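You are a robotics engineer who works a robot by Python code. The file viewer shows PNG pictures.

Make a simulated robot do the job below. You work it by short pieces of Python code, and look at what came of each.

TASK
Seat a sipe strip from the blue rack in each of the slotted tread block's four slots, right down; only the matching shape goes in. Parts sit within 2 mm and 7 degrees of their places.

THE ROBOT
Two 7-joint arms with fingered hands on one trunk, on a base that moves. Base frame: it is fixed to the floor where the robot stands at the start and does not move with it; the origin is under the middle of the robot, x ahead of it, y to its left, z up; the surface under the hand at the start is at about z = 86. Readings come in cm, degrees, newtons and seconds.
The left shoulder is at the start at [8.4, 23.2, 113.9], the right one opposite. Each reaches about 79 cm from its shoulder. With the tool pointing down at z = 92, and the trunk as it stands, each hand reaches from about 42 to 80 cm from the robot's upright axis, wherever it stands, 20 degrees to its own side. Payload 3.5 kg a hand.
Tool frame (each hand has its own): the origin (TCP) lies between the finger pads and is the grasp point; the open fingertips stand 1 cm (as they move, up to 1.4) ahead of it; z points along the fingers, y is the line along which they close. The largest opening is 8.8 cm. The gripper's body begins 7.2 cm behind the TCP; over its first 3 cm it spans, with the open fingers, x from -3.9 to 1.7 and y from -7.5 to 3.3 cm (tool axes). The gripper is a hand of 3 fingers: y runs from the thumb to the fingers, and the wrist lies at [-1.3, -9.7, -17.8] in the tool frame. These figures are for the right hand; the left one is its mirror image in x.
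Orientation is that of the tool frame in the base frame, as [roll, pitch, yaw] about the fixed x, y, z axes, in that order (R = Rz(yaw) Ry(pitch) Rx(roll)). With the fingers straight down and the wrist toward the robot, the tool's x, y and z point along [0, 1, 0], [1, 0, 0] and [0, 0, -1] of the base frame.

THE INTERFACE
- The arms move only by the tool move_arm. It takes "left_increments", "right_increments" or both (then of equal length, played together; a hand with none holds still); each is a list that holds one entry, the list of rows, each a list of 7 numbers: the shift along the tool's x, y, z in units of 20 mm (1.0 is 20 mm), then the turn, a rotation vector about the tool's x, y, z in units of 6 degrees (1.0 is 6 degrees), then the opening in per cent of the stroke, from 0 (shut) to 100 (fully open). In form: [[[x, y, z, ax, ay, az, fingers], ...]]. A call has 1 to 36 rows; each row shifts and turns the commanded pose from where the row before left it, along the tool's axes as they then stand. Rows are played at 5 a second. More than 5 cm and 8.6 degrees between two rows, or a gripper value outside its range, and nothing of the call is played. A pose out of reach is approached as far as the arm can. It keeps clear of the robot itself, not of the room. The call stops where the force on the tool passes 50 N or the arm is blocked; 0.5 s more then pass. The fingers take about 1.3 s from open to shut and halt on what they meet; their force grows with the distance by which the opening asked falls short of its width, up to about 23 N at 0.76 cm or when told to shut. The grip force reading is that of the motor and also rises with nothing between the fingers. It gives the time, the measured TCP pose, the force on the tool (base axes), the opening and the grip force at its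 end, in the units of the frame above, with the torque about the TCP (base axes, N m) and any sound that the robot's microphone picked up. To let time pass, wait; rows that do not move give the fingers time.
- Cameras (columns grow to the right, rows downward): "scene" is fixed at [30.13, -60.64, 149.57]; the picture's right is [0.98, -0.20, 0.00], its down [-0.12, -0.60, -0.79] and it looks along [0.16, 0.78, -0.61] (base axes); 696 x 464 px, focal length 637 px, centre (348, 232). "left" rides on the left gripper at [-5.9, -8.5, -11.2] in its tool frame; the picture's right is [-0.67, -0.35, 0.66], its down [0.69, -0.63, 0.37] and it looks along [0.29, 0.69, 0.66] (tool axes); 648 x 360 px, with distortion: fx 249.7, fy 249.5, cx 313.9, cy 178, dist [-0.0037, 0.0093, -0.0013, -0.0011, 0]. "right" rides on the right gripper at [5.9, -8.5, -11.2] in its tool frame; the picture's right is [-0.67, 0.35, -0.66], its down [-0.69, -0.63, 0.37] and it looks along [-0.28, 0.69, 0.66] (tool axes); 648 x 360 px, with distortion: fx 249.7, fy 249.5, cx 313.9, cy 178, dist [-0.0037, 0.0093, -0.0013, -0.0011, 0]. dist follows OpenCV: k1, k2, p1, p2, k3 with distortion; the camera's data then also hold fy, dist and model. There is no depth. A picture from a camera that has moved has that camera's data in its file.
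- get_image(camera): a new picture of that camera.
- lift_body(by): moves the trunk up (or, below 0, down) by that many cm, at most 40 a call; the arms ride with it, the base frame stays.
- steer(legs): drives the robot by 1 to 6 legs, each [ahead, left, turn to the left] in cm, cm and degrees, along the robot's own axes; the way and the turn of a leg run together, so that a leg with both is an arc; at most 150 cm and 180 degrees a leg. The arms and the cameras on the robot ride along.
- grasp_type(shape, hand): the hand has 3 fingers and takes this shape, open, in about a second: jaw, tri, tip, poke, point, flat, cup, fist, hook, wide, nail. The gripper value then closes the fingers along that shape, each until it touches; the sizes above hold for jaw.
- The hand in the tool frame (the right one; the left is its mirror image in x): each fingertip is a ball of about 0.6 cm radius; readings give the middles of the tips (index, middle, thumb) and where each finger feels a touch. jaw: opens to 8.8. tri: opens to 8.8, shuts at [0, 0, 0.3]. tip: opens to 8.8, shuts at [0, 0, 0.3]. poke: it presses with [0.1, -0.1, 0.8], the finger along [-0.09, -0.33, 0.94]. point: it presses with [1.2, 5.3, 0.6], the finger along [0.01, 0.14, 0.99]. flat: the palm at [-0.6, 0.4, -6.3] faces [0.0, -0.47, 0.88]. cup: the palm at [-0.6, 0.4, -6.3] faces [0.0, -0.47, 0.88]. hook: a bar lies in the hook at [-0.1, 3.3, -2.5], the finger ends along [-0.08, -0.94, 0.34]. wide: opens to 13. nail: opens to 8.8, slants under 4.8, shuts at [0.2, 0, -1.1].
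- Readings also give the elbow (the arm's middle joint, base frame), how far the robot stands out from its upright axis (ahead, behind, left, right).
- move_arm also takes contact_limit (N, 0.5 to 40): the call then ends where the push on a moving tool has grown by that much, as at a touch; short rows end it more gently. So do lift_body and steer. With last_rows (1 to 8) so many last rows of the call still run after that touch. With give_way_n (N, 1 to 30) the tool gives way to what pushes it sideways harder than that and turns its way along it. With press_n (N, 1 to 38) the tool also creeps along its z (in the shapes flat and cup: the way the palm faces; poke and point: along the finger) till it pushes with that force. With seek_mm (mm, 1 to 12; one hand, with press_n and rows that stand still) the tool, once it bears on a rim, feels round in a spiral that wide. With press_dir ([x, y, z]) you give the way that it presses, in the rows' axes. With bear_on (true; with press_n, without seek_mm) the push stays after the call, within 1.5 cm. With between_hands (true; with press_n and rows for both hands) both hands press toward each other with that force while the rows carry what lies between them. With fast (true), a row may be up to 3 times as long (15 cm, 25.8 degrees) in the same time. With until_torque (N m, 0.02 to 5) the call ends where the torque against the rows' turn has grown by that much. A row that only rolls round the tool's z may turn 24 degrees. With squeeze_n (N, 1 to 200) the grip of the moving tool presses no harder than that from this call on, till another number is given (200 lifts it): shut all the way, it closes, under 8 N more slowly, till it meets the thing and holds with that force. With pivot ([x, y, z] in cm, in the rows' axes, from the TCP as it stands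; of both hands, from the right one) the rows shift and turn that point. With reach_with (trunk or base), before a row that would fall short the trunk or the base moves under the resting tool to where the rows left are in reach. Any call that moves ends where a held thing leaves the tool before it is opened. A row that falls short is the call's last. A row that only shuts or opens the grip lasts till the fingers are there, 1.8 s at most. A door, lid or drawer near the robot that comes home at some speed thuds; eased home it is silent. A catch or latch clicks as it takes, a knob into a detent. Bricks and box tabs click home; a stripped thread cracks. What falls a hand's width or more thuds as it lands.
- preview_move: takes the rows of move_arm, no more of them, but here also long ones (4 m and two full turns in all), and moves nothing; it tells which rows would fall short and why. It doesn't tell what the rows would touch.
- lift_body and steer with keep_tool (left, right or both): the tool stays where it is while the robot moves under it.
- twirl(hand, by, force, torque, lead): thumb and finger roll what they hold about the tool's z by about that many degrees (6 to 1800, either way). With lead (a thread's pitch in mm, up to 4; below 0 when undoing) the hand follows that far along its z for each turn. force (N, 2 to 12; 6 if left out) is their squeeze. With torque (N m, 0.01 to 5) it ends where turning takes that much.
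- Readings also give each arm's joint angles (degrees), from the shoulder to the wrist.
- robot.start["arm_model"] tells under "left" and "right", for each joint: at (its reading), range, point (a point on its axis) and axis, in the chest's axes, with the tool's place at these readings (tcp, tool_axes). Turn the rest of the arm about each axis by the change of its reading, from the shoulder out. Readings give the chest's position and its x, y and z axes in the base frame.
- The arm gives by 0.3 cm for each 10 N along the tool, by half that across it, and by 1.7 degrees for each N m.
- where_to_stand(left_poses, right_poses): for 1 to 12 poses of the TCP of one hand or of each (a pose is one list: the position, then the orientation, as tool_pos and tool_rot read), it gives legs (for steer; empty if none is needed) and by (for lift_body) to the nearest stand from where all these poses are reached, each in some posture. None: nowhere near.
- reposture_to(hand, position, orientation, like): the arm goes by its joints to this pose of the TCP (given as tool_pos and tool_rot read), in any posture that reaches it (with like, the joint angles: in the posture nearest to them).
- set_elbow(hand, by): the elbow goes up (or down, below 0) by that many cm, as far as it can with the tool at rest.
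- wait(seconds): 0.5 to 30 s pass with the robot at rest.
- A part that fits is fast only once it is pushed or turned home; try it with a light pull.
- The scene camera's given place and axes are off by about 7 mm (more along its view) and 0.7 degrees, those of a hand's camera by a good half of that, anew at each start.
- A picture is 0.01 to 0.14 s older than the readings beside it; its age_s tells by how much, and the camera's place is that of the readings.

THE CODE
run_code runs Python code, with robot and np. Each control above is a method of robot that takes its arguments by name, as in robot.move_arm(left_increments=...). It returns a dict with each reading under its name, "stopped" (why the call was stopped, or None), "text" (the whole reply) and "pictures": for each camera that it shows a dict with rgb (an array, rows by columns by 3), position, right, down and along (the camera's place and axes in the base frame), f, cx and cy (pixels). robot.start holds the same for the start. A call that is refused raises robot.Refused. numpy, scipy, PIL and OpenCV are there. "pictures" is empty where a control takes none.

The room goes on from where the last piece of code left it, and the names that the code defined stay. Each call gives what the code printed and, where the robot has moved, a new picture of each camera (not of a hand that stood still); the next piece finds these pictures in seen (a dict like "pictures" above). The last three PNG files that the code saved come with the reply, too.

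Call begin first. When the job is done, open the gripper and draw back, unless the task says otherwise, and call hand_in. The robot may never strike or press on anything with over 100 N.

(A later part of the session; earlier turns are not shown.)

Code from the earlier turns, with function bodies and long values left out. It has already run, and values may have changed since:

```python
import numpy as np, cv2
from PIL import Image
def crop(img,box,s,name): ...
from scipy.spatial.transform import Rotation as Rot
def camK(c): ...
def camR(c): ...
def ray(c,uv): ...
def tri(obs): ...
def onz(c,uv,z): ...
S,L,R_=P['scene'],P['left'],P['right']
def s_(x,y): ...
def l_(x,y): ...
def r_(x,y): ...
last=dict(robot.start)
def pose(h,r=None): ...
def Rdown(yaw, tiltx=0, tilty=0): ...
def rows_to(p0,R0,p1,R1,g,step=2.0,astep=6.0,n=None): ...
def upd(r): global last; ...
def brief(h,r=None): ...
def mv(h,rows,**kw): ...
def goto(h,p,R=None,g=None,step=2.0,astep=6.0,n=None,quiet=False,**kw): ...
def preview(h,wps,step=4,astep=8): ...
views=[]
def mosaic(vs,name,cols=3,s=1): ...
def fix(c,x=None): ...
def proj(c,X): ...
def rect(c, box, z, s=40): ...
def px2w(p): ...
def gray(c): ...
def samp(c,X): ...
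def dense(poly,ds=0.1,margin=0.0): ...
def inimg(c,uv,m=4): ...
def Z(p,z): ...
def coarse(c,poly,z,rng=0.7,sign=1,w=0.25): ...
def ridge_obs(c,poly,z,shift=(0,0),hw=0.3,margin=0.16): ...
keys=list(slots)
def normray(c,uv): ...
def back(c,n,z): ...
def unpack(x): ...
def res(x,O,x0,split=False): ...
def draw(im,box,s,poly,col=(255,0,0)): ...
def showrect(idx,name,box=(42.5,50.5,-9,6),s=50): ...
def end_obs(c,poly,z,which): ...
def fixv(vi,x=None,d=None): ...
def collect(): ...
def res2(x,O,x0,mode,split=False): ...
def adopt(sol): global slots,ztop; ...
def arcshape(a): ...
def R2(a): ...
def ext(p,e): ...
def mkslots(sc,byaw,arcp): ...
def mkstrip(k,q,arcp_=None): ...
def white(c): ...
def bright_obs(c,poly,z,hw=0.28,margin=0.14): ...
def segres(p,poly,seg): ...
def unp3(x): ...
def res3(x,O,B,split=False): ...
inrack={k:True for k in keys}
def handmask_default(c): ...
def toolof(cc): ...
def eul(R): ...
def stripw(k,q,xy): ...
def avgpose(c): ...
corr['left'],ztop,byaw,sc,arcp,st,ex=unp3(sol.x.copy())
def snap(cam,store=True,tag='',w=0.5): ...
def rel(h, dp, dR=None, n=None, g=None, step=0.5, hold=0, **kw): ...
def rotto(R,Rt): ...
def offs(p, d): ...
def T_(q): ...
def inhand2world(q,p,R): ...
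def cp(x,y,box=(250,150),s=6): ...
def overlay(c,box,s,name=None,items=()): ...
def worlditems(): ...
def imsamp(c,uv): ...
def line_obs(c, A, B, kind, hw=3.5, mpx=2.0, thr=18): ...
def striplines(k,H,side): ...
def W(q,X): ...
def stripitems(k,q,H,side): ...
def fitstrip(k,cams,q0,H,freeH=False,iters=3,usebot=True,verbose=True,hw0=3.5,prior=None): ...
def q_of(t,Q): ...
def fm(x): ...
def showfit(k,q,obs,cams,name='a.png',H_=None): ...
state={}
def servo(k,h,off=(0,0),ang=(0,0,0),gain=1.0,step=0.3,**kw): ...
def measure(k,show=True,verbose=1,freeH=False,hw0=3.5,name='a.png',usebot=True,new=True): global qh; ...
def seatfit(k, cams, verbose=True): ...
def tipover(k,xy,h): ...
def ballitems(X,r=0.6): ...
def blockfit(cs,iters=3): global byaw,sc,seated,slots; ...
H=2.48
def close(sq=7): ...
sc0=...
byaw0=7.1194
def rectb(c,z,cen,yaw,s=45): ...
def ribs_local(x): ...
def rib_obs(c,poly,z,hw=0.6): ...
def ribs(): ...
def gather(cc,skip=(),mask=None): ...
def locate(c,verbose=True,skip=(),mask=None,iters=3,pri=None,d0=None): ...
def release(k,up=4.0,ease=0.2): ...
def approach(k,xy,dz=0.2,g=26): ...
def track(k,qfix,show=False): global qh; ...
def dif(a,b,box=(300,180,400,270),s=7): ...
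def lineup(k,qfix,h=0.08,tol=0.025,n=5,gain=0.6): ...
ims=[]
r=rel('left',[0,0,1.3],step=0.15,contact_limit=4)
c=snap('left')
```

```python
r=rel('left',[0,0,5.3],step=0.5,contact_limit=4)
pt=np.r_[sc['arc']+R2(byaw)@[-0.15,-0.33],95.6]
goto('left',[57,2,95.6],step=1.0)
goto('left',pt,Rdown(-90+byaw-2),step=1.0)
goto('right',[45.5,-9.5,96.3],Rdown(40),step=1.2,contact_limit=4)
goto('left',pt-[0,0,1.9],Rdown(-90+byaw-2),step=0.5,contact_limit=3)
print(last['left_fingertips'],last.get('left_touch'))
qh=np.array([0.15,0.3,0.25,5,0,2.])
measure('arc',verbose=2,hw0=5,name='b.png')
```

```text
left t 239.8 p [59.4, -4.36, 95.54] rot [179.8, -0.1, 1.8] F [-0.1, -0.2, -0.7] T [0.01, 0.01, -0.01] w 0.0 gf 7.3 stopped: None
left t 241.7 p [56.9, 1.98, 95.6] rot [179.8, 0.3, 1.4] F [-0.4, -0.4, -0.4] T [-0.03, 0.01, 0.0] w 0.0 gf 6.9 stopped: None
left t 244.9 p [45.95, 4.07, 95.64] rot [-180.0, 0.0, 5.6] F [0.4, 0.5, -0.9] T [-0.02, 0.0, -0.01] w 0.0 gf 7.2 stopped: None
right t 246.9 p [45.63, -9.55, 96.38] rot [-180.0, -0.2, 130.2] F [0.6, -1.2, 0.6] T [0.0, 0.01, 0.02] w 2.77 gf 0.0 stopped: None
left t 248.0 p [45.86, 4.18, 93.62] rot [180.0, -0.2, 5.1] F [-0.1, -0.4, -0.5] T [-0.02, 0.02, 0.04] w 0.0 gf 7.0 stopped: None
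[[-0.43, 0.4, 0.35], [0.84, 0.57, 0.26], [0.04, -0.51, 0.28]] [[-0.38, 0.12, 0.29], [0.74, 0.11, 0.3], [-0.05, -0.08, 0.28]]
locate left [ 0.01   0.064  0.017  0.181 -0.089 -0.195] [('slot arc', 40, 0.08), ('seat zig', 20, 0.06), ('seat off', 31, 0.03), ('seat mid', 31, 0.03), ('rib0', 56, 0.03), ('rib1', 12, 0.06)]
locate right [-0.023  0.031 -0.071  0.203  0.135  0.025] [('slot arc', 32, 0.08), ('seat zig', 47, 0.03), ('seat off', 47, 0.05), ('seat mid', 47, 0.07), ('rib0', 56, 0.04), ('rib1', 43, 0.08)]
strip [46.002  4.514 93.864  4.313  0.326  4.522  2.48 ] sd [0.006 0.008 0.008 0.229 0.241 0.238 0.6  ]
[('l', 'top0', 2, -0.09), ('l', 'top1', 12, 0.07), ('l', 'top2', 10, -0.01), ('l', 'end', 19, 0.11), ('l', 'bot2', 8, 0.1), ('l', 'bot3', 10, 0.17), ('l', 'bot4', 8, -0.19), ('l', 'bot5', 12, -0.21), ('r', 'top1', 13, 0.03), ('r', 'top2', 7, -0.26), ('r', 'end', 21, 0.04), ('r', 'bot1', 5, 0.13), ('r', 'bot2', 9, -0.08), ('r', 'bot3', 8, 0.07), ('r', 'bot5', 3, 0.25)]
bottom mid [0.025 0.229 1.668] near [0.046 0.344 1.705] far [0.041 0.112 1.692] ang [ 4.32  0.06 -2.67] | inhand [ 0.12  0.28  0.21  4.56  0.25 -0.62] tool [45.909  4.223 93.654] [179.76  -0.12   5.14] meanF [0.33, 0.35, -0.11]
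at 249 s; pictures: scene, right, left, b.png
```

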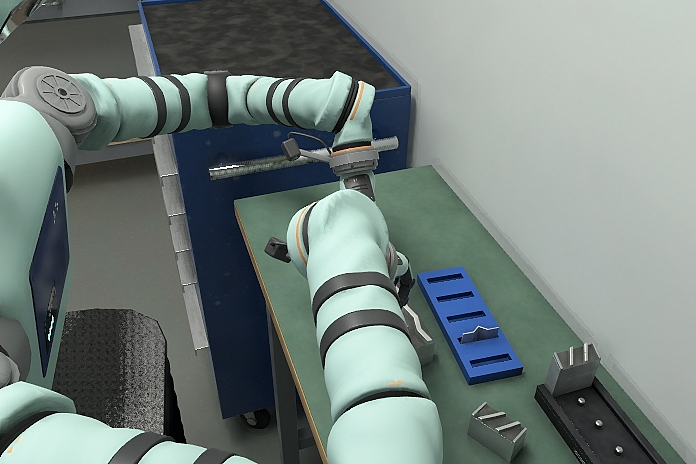

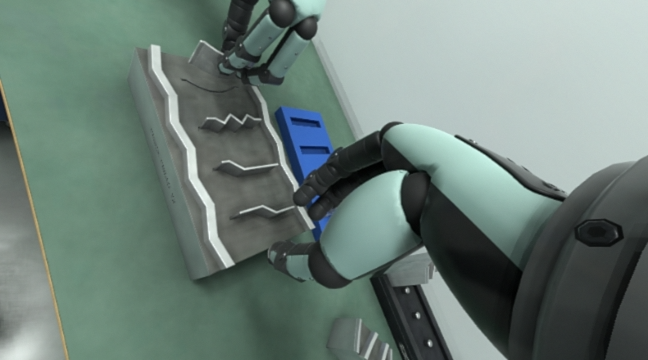

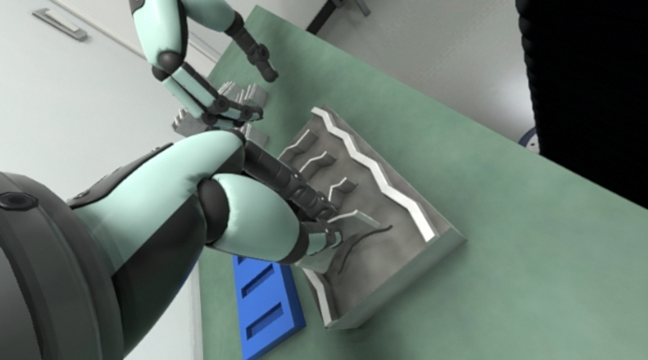

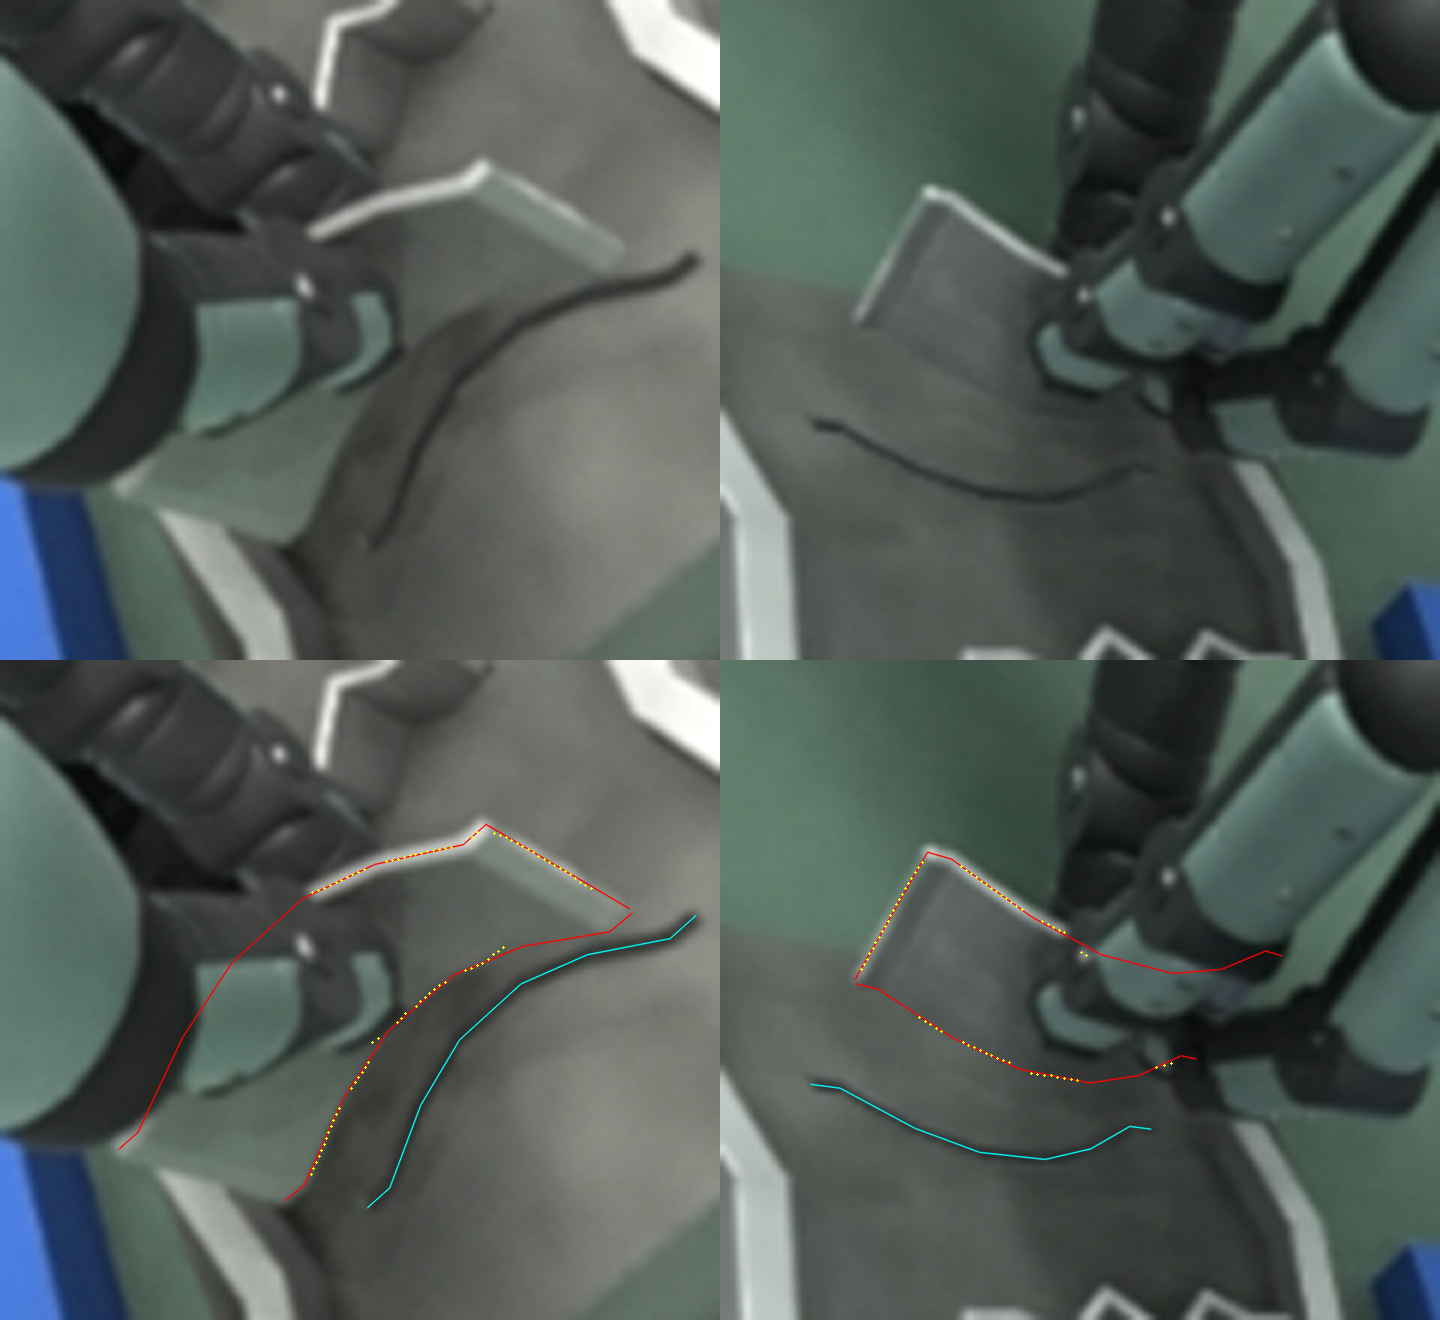

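```python
q1=qh.copy()
servo('arc',1.0,ang=(0,-0.8,0),contact_limit=2.5)
measure('arc',verbose=2,name='a.png')
print(q1.round(2),qh.round(2))
```

```text
servo [-0.033 -0.068 -0.641] [-4.2  -1.39  2.63]
left t 249.6 p [45.79, 4.16, 92.92] rot [175.7, -1.1, 8.0] F [0.1, -0.8, 0.2] T [-0.02, -0.01, -0.01] w 0.0 gf 6.8 stopped: None
locate left [-0.013  0.011  0.057  0.079 -0.131 -0.033] [('slot arc', 19, 0.1), ('seat zig', 21, 0.07), ('seat off', 33, 0.02), ('seat mid', 28, 0.02), ('rib0', 56, 0.03), ('rib1', 13, 0.05)]
locate right [-0.051  0.056 -0.065  0.269  0.199  0.034] [('slot arc', 19, 0.21), ('seat zig', 47, 0.05), ('seat off', 47, 0.06), ('seat mid', 47, 0.06), ('rib0', 56, 0.03), ('rib1', 42, 0.07)]
strip [45.916  4.442 93.154  0.573  0.231  7.143  2.48 ] sd [0.007 0.01  0.011 0.218 0.28  0.279 0.6  ]
[('l', 'top0', 2, -0.11), ('l', 'top1', 11, 0.11), ('l', 'top2', 10, -0.02), ('l', 'end', 24, 0.1), ('l', 'bot1', 6, -0.28), ('l', 'bot2', 6, 0.08), ('l', 'bot3', 9, 0.21), ('l', 'bot4', 6, 0.03), ('l', 'bot5', 12, -0.26), ('r', 'top1', 12, 0.01), ('r', 'top2', 6, -0.15), ('r', 'end', 21, 0.01), ('r', 'bot1', 8, 0.39), ('r', 'bot5', 4, 0.18)]
bottom mid [-0.08   0.007  0.951] near [-0.08   0.009  0.964] far [-0.08   0.005  0.947] ang [ 0.59  0.19 -0.05] | inhand [ 0.13  0.27  0.24  5.    1.36 -0.68] tool [45.829  4.137 92.936] [175.58  -1.14   7.87] meanF [-0.24, 0.0, -0.36]
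[ 0.12  0.28  0.21  4.56  0.25 -0.62] [ 0.13  0.27  0.24  5.    1.36 -0.68]
at 250 s; pictures: scene, left, a.png
```

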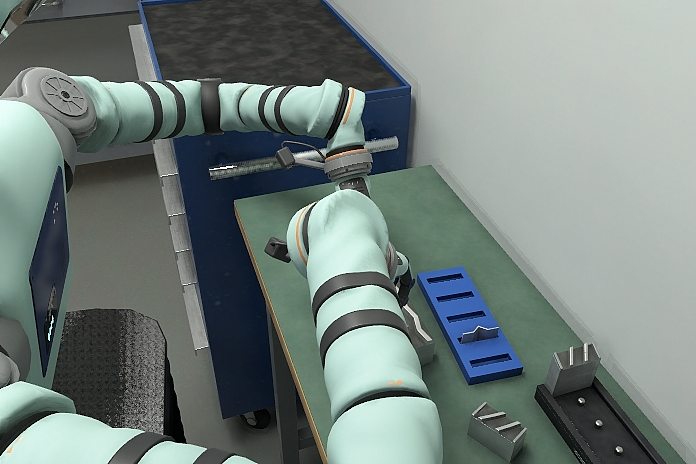

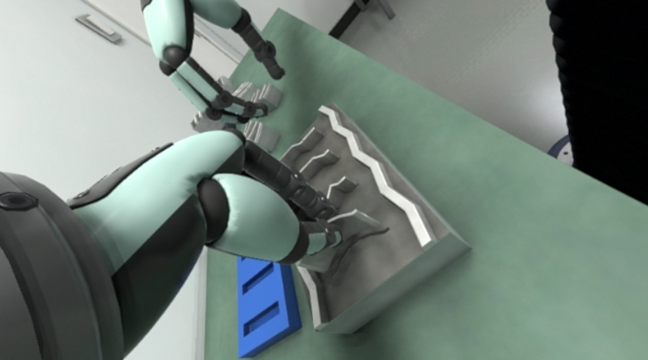

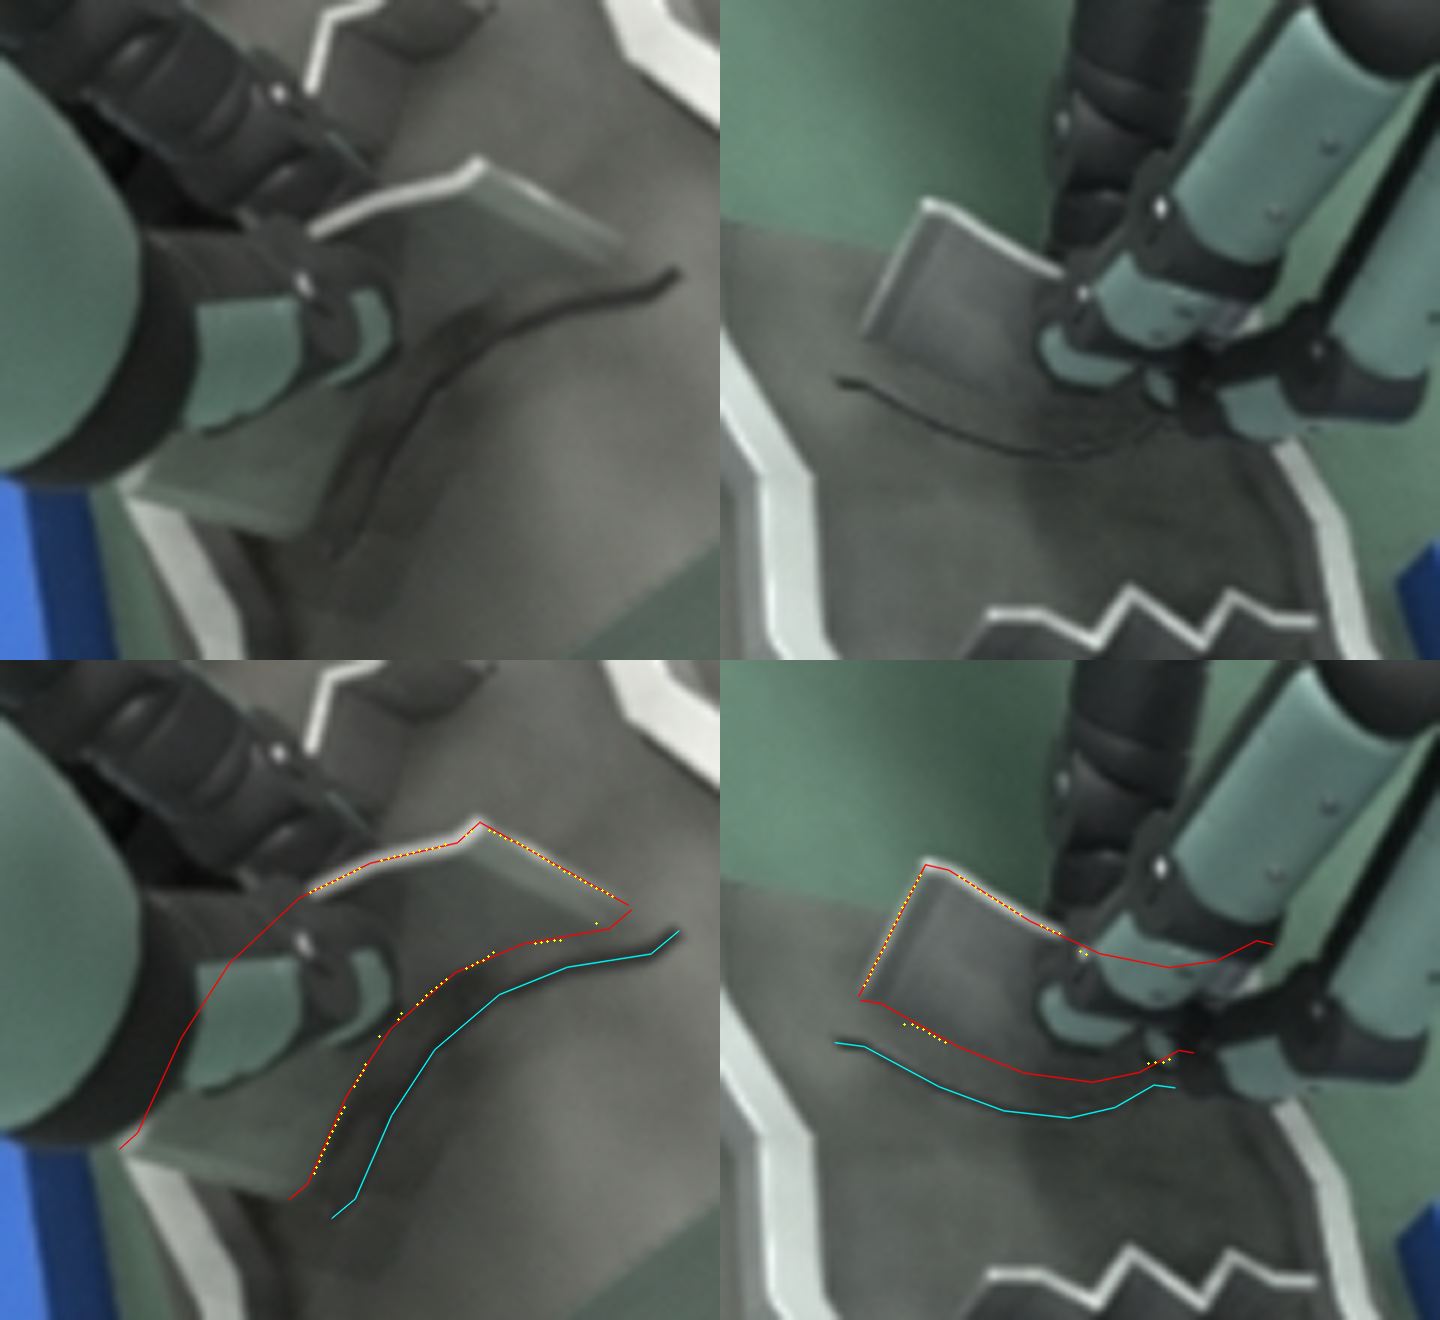

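```python
qfix=qh.copy();qfix[4]-=0.2
state['q']=np.r_[q_of(*inhand2world(qfix,state['p'],state['R'])),H]
servo('arc',0.2,off=(-0.02,0),ang=(0.3,-0.5,0),step=0.12,contact_limit=2.5)
track('arc',qfix,show=True)
Ls=[v for v in views if v['cam']=='left'];Image.fromarray(dif(Ls[-2],Ls[-1],(295,190,405,285))).save('b.png')
```

```text
servo [ 0.031  0.008 -0.751] [-0.22 -0.53  0.04]
left t 252.0 p [45.78, 4.16, 92.24] rot [175.5, -1.4, 7.9] F [0.5, 0.5, 0.0] T [0.01, -0.03, 0.01] w 0.0 gf 6.8 stopped: None
free bottom mid [-0.049  0.105  0.235] near [-0.05   0.094  0.205] far [-0.051  0.116  0.277] ang [ 0.82 -0.82  0.25] | inhand [ 0.13  0.27  0.23  5.37  0.63 -0.44] tool [45.809  4.229 92.222] [175.44  -1.44   7.89] meanF [0.15, 0.02, -0.04]
fixed bottom mid [-0.068  0.096  0.237] near [-0.067  0.097  0.226] far [-0.068  0.095  0.253] ang [ 0.45 -0.3  -0.02]
at 252 s; pictures: scene, left, a.png, b.png
```

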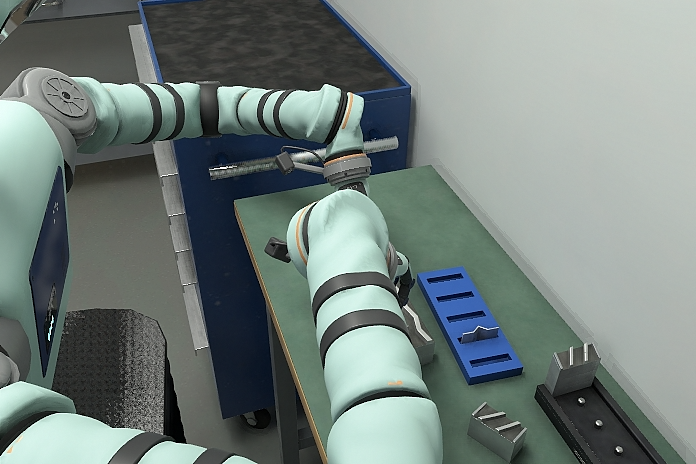

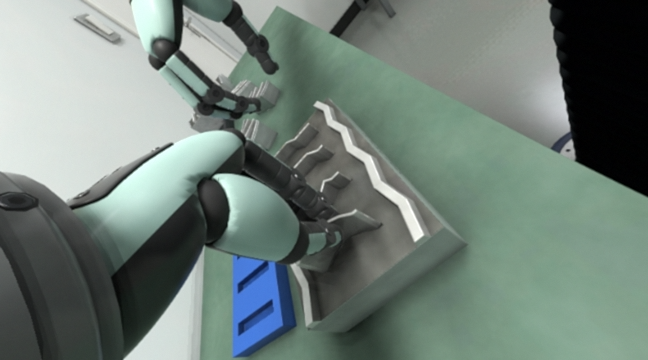

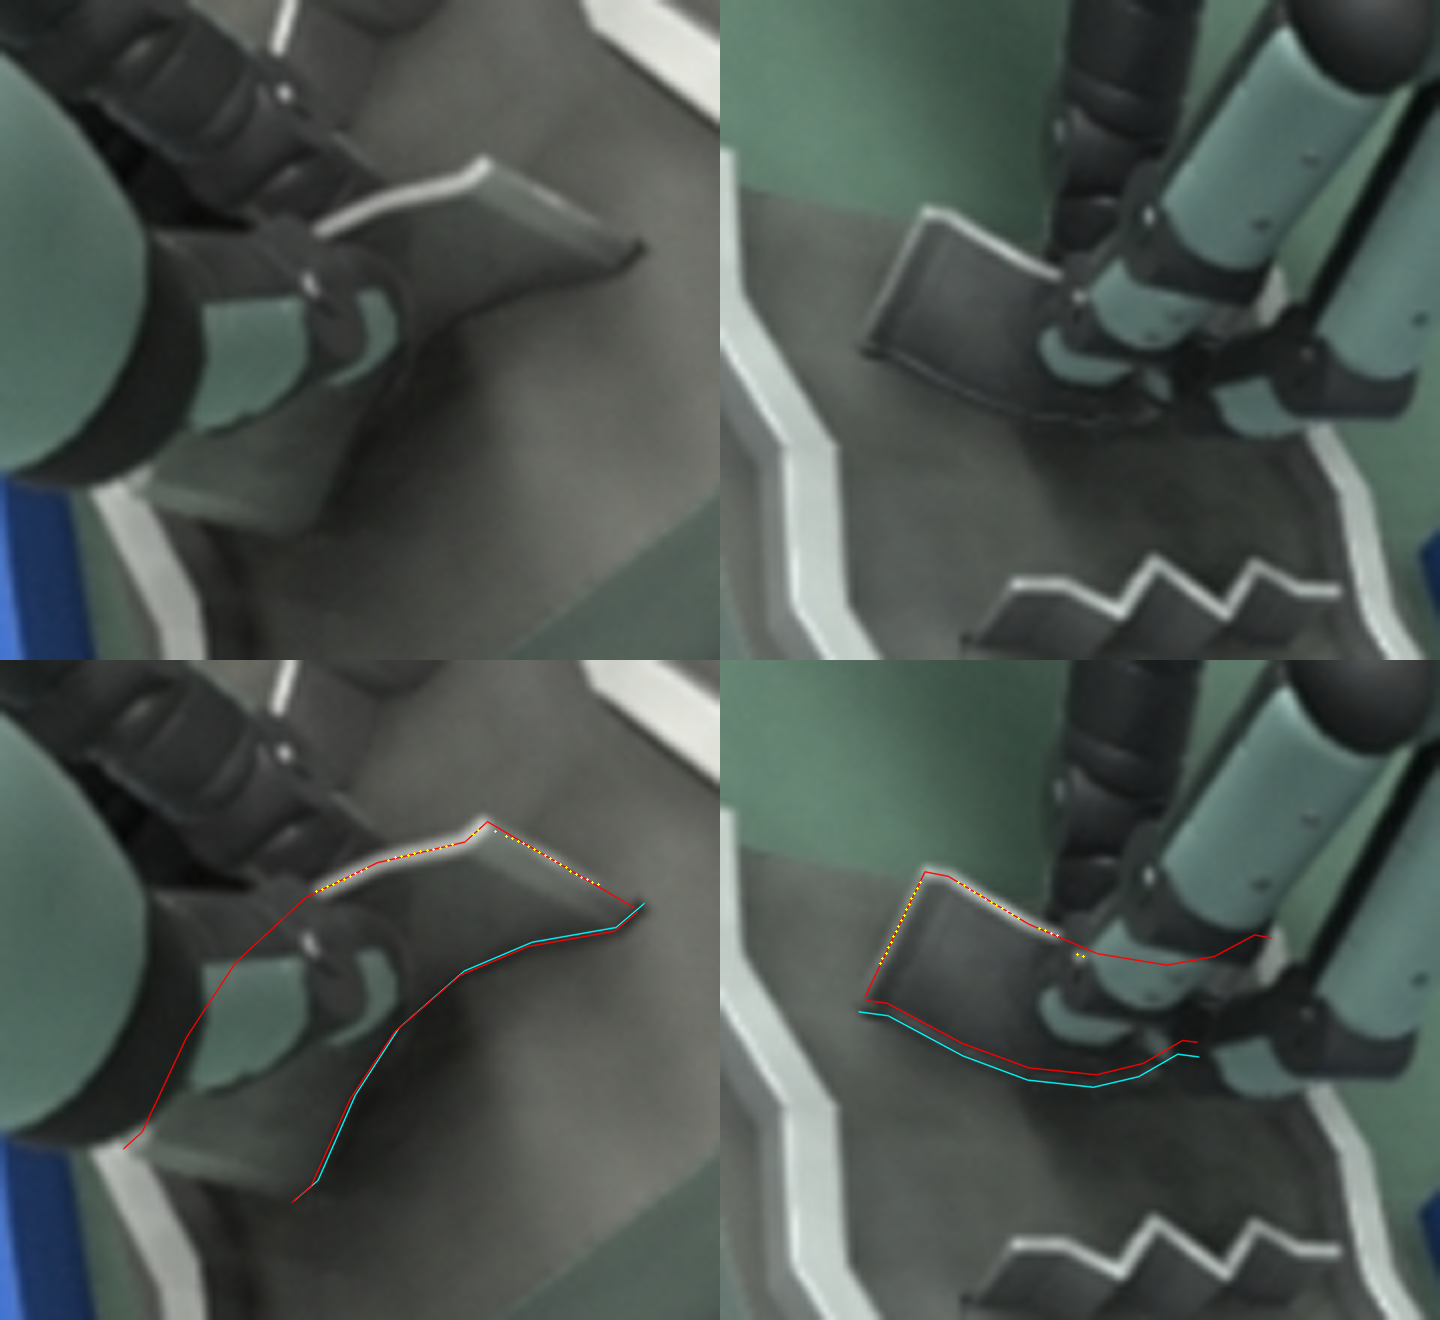

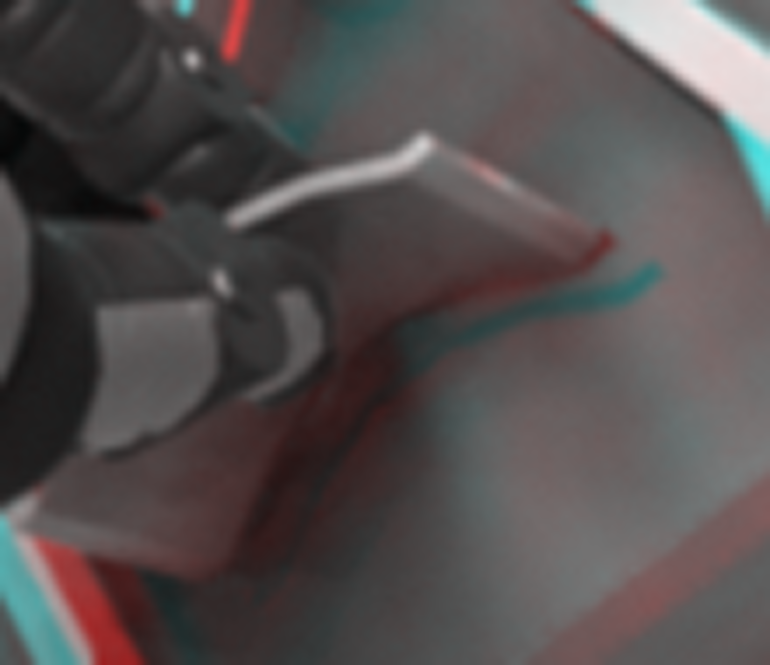

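```python
Rb=Rot.from_euler('z',byaw,degrees=True).as_matrix()
rel('left',Rb@[0.05,-0.065,-0.11],n=3,contact_limit=2.5)
track('arc',qfix)
ok=lineup('arc',qfix,h=0.12,tol=0.04,n=3)
print(ok)
if ok:
    b=state['b'][0]
    r=rel('left',Rb@[-b[0]*.5,-b[1]*.5,-0.25-b[2]],step=0.04,contact_limit=2.0)
    track('arc',qfix,show=True)
```

```text
left t 253.3 p [45.93, 4.14, 92.11] rot [175.5, -1.4, 7.9] F [0.4, -0.1, -1.3] T [0.0, 0.0, -0.01] w 0.0 gf 6.9 stopped: None
free bottom mid [0.024 0.014 0.126] near [0.023 0.007 0.102] far [0.022 0.02  0.164] ang [ 0.97 -0.7   0.16] | inhand [ 0.13  0.26  0.23  5.51  0.75 -0.52] tool [45.895  4.145 92.115] [175.45  -1.44   7.89] meanF [-0.12, -0.44, 0.0]
fixed bottom mid [0.007 0.002 0.13 ] near [0.007 0.003 0.119] far [0.007 0.001 0.146] ang [ 0.46 -0.31 -0.02]
True
left t 256.3 p [45.85, 4.04, 91.73] rot [175.5, -1.4, 7.9] F [0.3, -0.2, 0.2] T [0.0, -0.01, -0.01] w 0.0 gf 7.3 stopped: None
free bottom mid [ 0.046  0.017 -0.267] near [ 0.048  0.026 -0.295] far [ 0.046  0.006 -0.192] ang [ 3.34 -1.18 -0.2 ] | inhand [ 0.13  0.25  0.26  7.89  0.31 -0.92] tool [45.907  4.059 91.692] [175.43  -1.47   7.89] meanF [0.07, 0.64, -0.25]
fixed bottom mid [ 0.009 -0.086 -0.293] near [ 0.009 -0.085 -0.305] far [ 0.009 -0.087 -0.275] ang [ 0.44 -0.34 -0.02]
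at 257 s; pictures: scene, left, a.png
```

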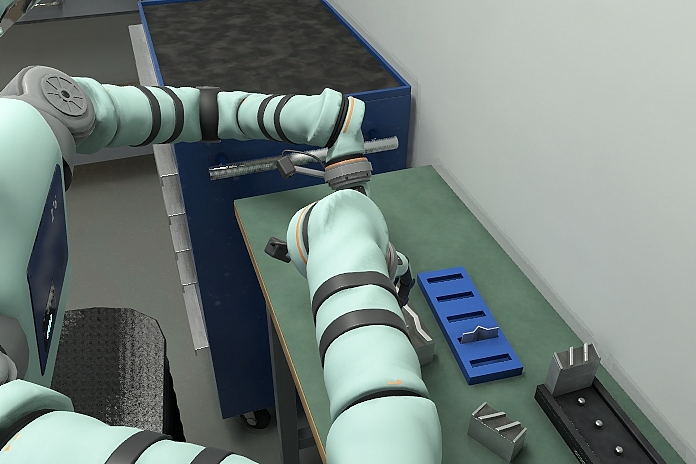

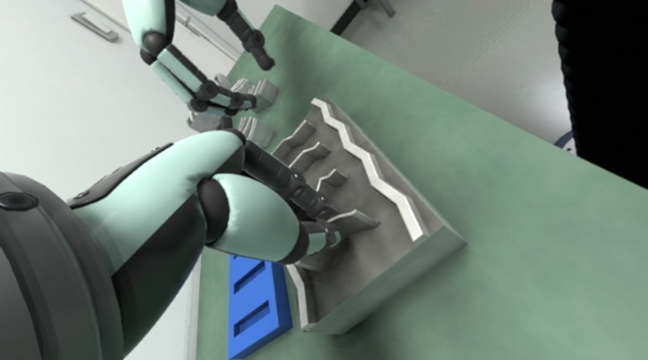

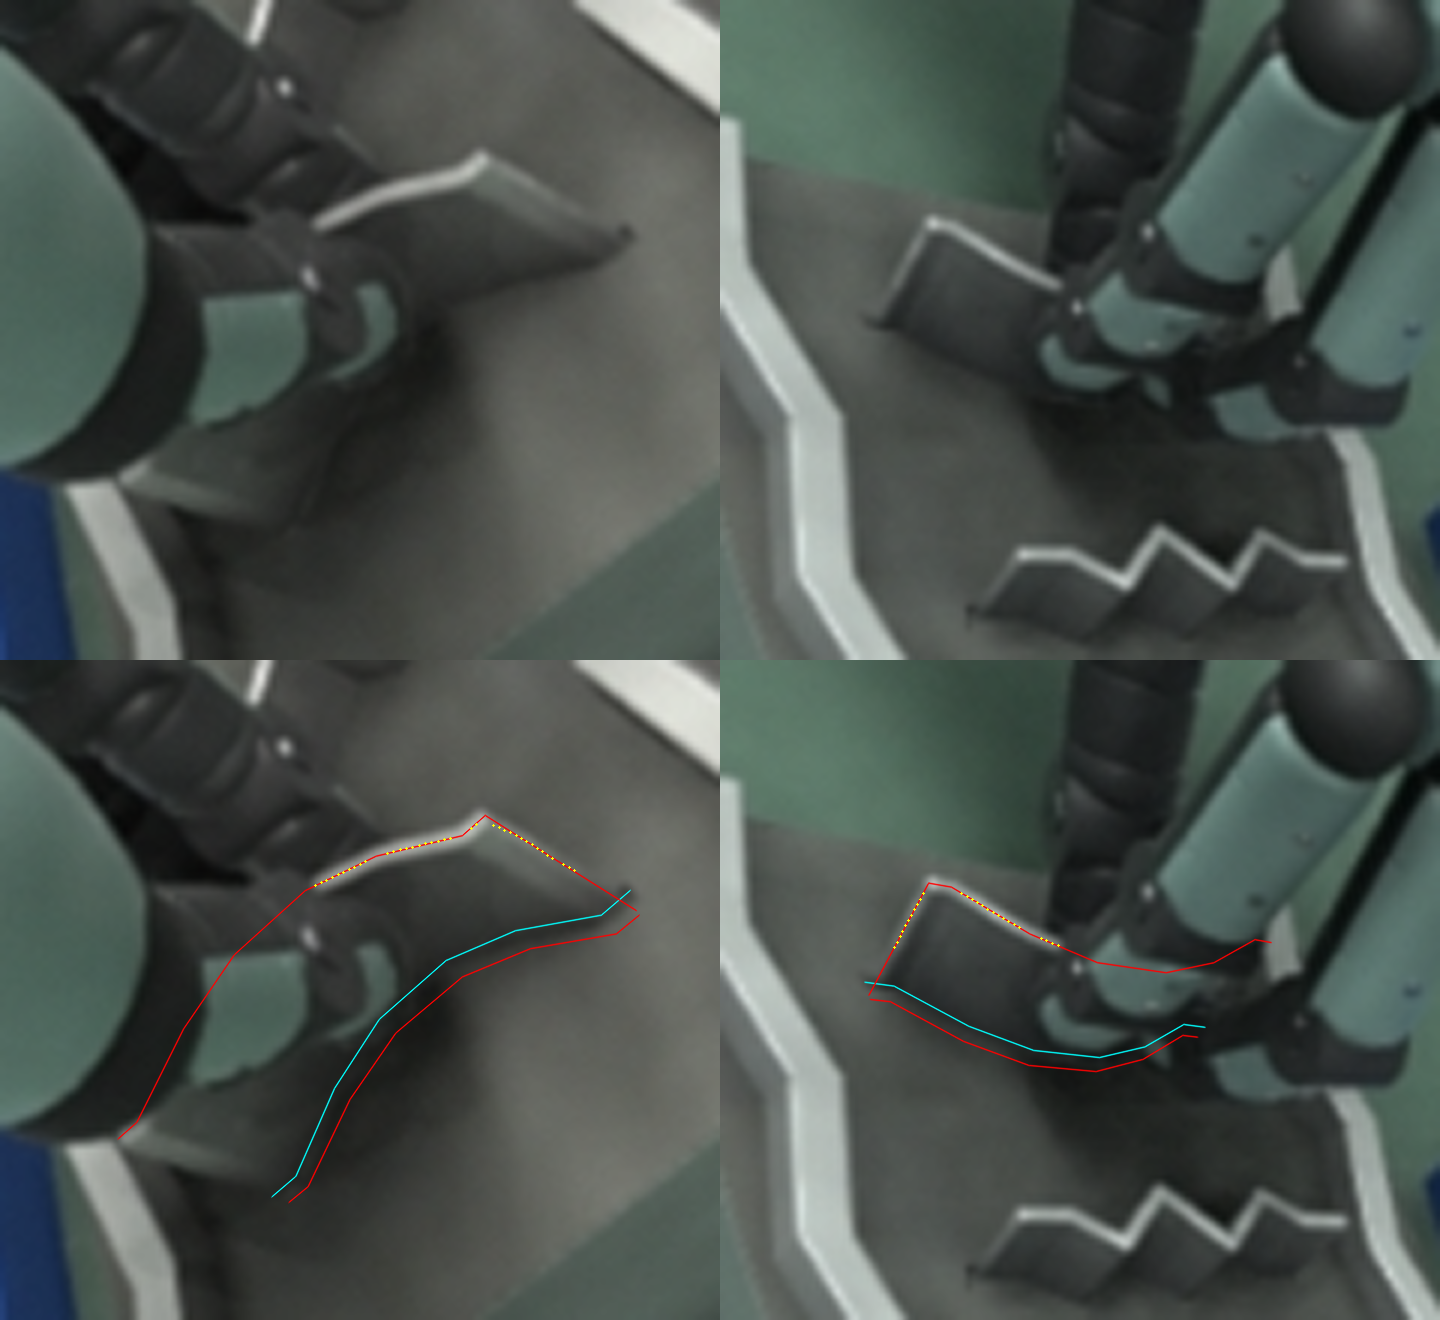

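```python
r=rel('left',Rb@[0,0.055,-0.3],step=0.05,contact_limit=2.5)
track('arc',qfix)
if not r['stopped']:
    r=rel('left',[0,0,-0.5],step=0.05,contact_limit=3);print(r['left_fingertips'],r.get('left_touch'))
    track('arc',qfix,show=True)
```

```text
left t 258.5 p [45.97, 4.12, 91.45] rot [175.5, -1.4, 7.9] F [-0.1, 0.7, -0.8] T [-0.01, 0.02, -0.02] w 0.0 gf 6.7 stopped: None
free bottom mid [ 0.069  0.021 -0.534] near [ 0.067  0.004 -0.585] far [ 0.066  0.037 -0.463] ang [ 1.41 -1.39  0.4 ] | inhand [ 0.12  0.27  0.26  5.97  0.06 -0.31] tool [45.922  4.124 91.422] [175.43  -1.45   7.88] meanF [-0.5, -0.01, -0.26]
fixed bottom mid [ 0.032 -0.023 -0.563] near [ 0.032 -0.022 -0.573] far [ 0.032 -0.025 -0.546] ang [ 0.44 -0.32 -0.03]
left t 261.3 p [45.82, 4.14, 91.01] rot [175.5, -1.4, 7.9] F [-0.3, 0.5, 1.7] T [0.0, -0.01, -0.02] w 0.0 gf 7.2 stopped: None
[[-0.43, 0.4, 0.35], [0.84, 0.57, 0.26], [0.07, -0.53, 0.15]] [[-0.42, 0.14, 0.27], [0.79, 0.1, 0.32], [-0.04, -0.07, 0.28]]
free bottom mid [ 0.09   0.113 -0.913] near [ 0.09   0.103 -0.987] far [ 0.085  0.121 -0.778] ang [ 4.32 -2.39  0.29] | inhand [ 0.13  0.27  0.31  8.87 -0.93 -0.5 ] tool [45.901  4.083 90.987] [175.42  -1.47   7.88] meanF [0.41, 0.21, 0.04]
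fixed bottom mid [ 0.006 -0.061 -0.998] near [ 0.007 -0.06  -1.01 ] far [ 0.006 -0.062 -0.98 ] ang [ 0.43 -0.34 -0.03]
at 262 s; pictures: scene, left, a.png
```

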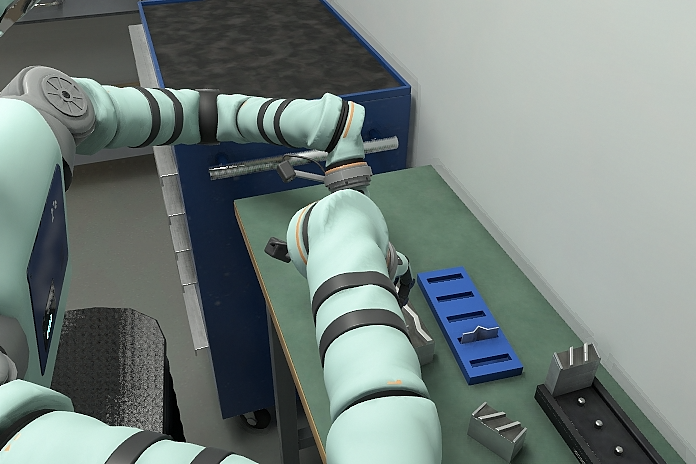

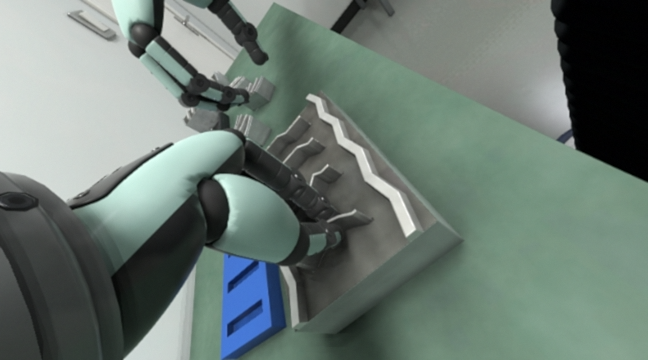

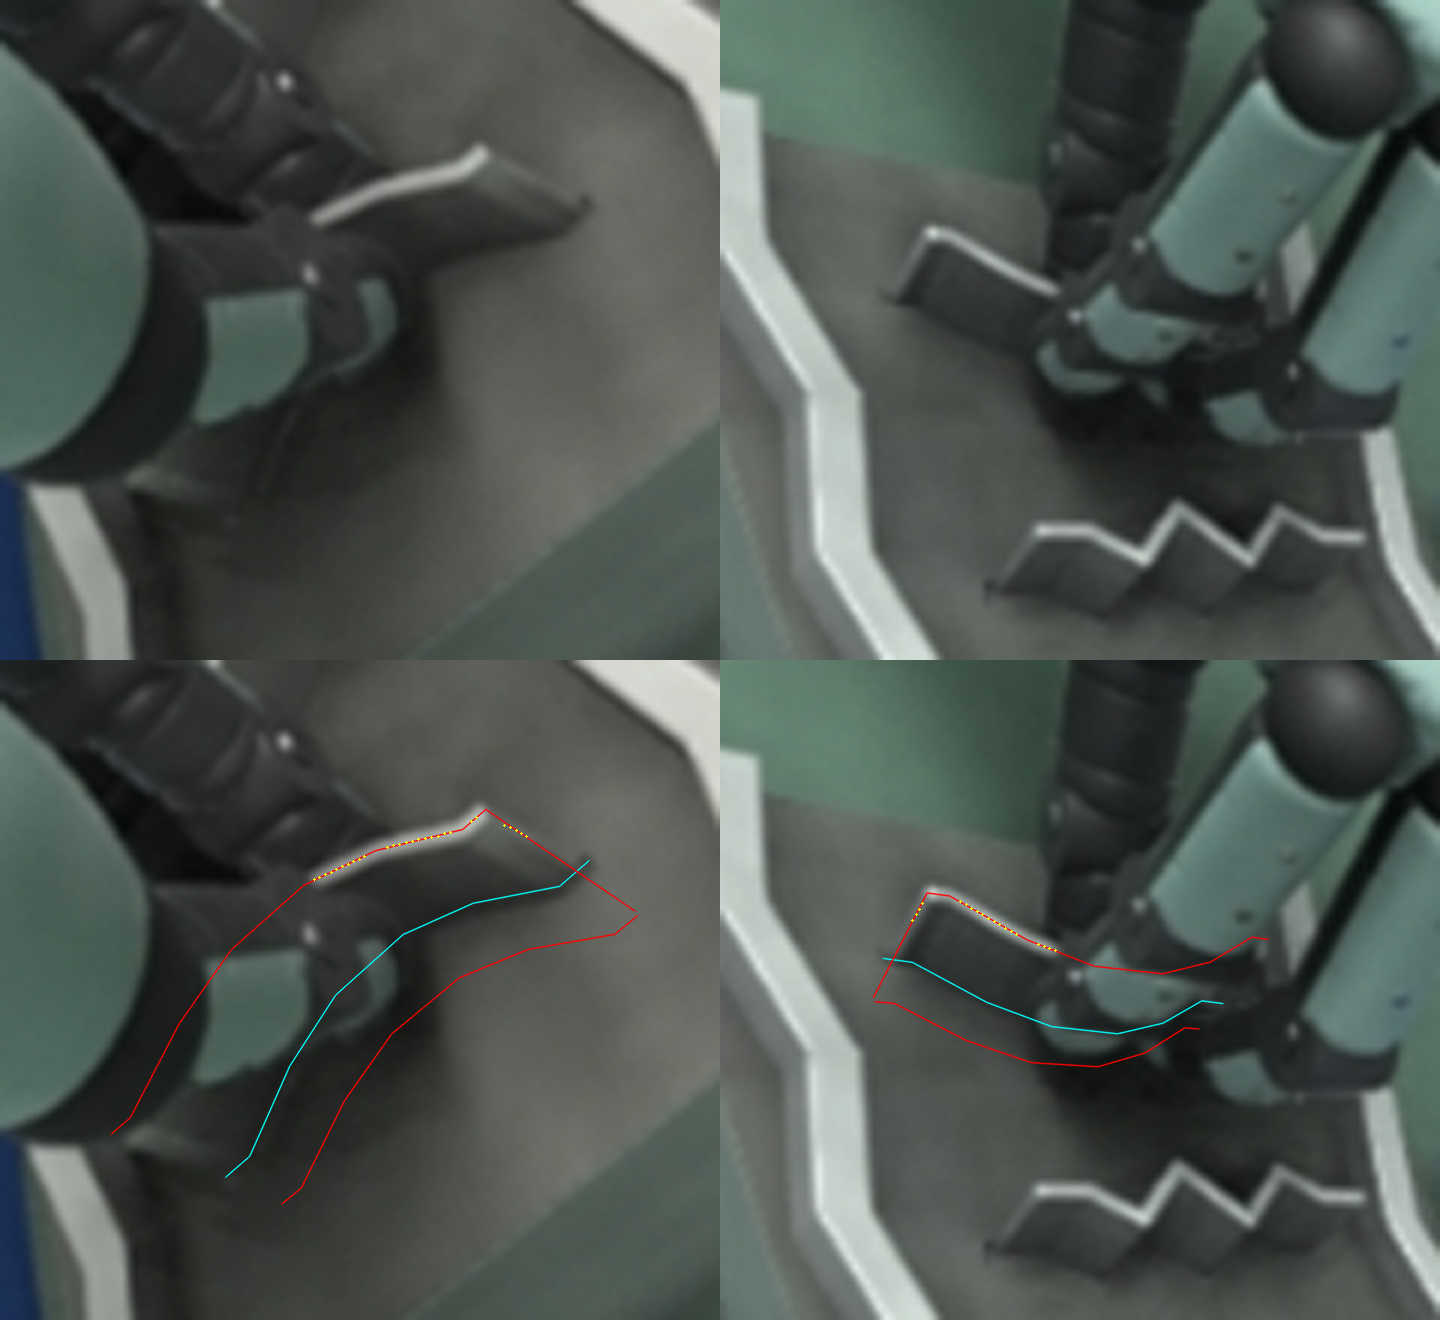

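```python
for i in range(3):
    r=rel('left',[0,0.02 if i==0 else 0,-0.1],n=3,hold=3);print(r.get('left_mean force'),r.get('left_touch'))
    if r['left_mean force'][2]>3:break
measure('arc',usebot=False,show=False)
release('arc',ease=0.22)
```

```text
left t 263.0 p [45.81, 4.13, 90.96] rot [175.5, -1.4, 7.9] F [0.0, 0.6, 2.8] T [0.01, 0.0, 0.02] w 0.0 gf 6.6 stopped: None
[0.55, -0.19, 3.18] [[-0.41, -0.03, 0.25], [0.8, -0.06, 0.34], [-0.04, -0.1, 0.29]]
bottom mid [ 0.068  0.05  -0.955] near [ 0.065  0.029 -0.998] far [ 0.063  0.07  -0.885] ang [ 1.92 -1.28  0.49] | inhand [ 0.17  0.32  0.33  6.51  0.2  -0.22] tool [45.892  4.073 90.941] [175.4   -1.48   7.88] meanF [0.29, 0.32, 3.42]
left t 264.6 p [45.82, 4.19, 91.03] rot [175.5, -1.5, 7.9] F [-0.1, -0.5, 0.6] T [0.03, -0.02, -0.02] w 0.0 gf 7.4 stopped: None
left t 266.8 p [45.8, 4.21, 91.06] rot [175.5, -1.5, 7.9] F [-0.4, -0.2, 0.4] T [0.0, -0.04, 0.03] w 1.45 gf 0.1 stopped: None
[[-0.57, 1.48, 0.45], [0.89, 1.45, 0.45], [0.02, -1.52, 0.23]] None
left t 269.2 p [45.83, 4.14, 95.11] rot [175.7, -1.4, 7.9] F [1.3, -0.3, 0.4] T [-0.03, 0.0, -0.04] w 1.45 gf 0.1 stopped: None
locate left [ 0.015  0.012  0.036  0.124 -0.21  -0.079] [('seat zig', 45, 0.03), ('seat off', 31, 0.04), ('seat mid', 29, 0.03), ('rib0', 56, 0.03), ('rib1', 17, 0.08)]
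locate right [-0.05   0.021 -0.073  0.175  0.202 -0.016] [('seat zig', 47, 0.04), ('seat off', 47, 0.06), ('seat mid', 47, 0.07), ('rib0', 56, 0.04), ('rib1', 45, 0.08)]
arc top: off [0.013 0.012] proud 1.494 ends [1.484 1.5  ] ang [-0.24 -0.2  -0.08] n 98 med 0.02
at 270 s; pictures: scene, left
```

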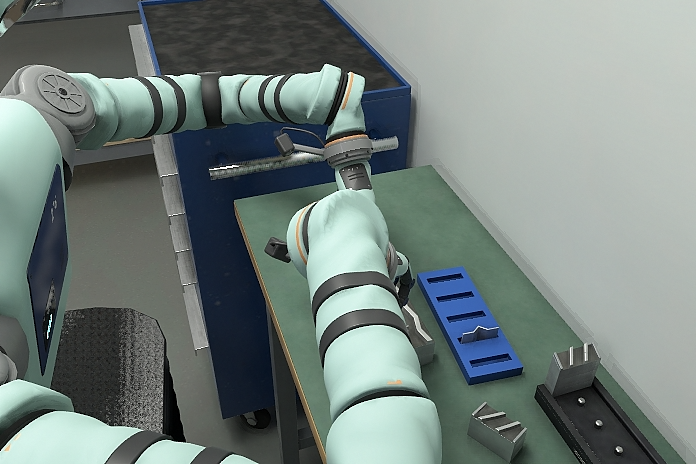

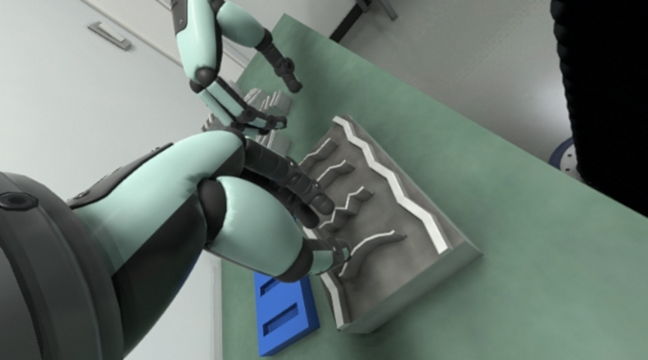

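```python
goto('left',[52,5,100],Rdown(-70),step=1.5)
a=snap('left');b=snap('right',w=0)
goto('right',[45,-22,102],Rdown(35),step=1.5)
goto('left',[55,2,99],Rdown(-85,8,0),step=1.5)
c=snap('left');d=snap('right',w=0)
sk=[('seat',k) for k in keys]
cs=[locate(a,skip=sk),locate(b,skip=sk,d0=state['dr']),locate(c,skip=sk),locate(d,skip=sk,d0=state['dr'])]
for k in keys:seatfit(k,cs)
crop(c['rgb'],(300,20,648,340),3.5,'a.png')
goto('left',[48,12,110],Rdown(-70),g=100,step=2)
goto('right',[42,-32,118],Rdown(10),g=100,step=2)
upd(robot.wait(seconds=2));brief('left');brief('right')
s=snap('scene',w=0)
Image.fromarray(np.hstack([cv2.resize(np.ascontiguousarray(x[230:464,295:696]),None,fx=2.3,fy=2.3,interpolation=cv2.INTER_CUBIC) for x in (S['rgb'],s['rgb'])])).save('b.png')
```

```text
left t 271.3 p [52.01, 5.0, 99.99] rot [179.9, 0.0, 19.9] F [0.6, 0.5, -1.0] T [0.01, 0.01, 0.01] w 1.45 gf 0.0 stopped: None
right t 274.2 p [44.96, -22.0, 101.96] rot [179.8, -0.4, 125.0] F [0.1, 0.5, -0.3] T [0.02, 0.0, -0.01] w 2.77 gf 0.0 stopped: None
left t 276.0 p [55.14, 2.07, 98.94] rot [-172.3, -0.9, 5.0] F [-0.4, 0.0, -0.6] T [0.01, 0.03, 0.0] w 1.45 gf 0.2 stopped: None
locate left [-0.072  0.006 -0.006  0.017 -0.074 -0.088] [('rack vee', 34, 0.03), ('rib0', 56, 0.02), ('rib1', 56, 0.03)]
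locate right [-0.011  0.051 -0.085  0.255  0.124  0.031] [('rib0', 56, 0.03), ('rib1', 50, 0.05)]
locate left [ 0.034  0.006 -0.021  0.043 -0.025 -0.101] [('rack vee', 13, 0.03), ('rib0', 56, 0.04), ('rib1', 56, 0.03)]
locate right [-0.145  0.011 -0.113  0.142  0.173 -0.017] [('rack vee', 45, 0.07), ('rib0', 46, 0.03), ('rib1', 54, 0.06)]
arc top: off [0.013 0.014] proud 1.517 ends [1.507 1.528] ang [ 0.03 -0.25 -0.04] n 214 med 0.06
zig top: off [ 0.041 -0.005] proud 1.516 ends [1.515 1.518] ang [0.99 0.03 0.03] n 234 med 0.07
off top: off [-0.006 -0.023] proud 1.52 ends [1.512 1.529] ang [-0.04 -0.19  0.05] n 217 med 0.03
mid top: off [0.005 0.003] proud 1.519 ends [1.516 1.521] ang [-0.31 -0.02  0.1 ] n 201 med 0.04
left t 279.0 p [47.98, 12.0, 109.95] rot [-179.6, 0.0, 19.9] F [0.1, 0.1, -0.4] T [-0.03, 0.01, 0.0] w 8.55 gf 0.0 stopped: None
right t 281.4 p [41.89, -31.86, 118.23] rot [179.9, 0.1, 99.9] F [0.5, 0.0, -0.5] T [-0.02, -0.01, 0.03] w 8.69 gf 0.1 stopped: None
left t 283.4 p [47.98, 11.98, 109.95] rot [-179.6, 0.0, 19.9] F [0.8, -0.5, -0.8] T [0.01, -0.01, -0.01] w 8.55 gf 0.0 stopped: None
right t 283.4 p [41.92, -31.83, 118.18] rot [179.9, 0.2, 99.9] F [-0.4, -0.9, 0.0] T [0.0, 0.03, -0.04] w 8.69 gf 0.1 stopped: None
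at 283 s; pictures: scene, right, left, a.png, b.png
```

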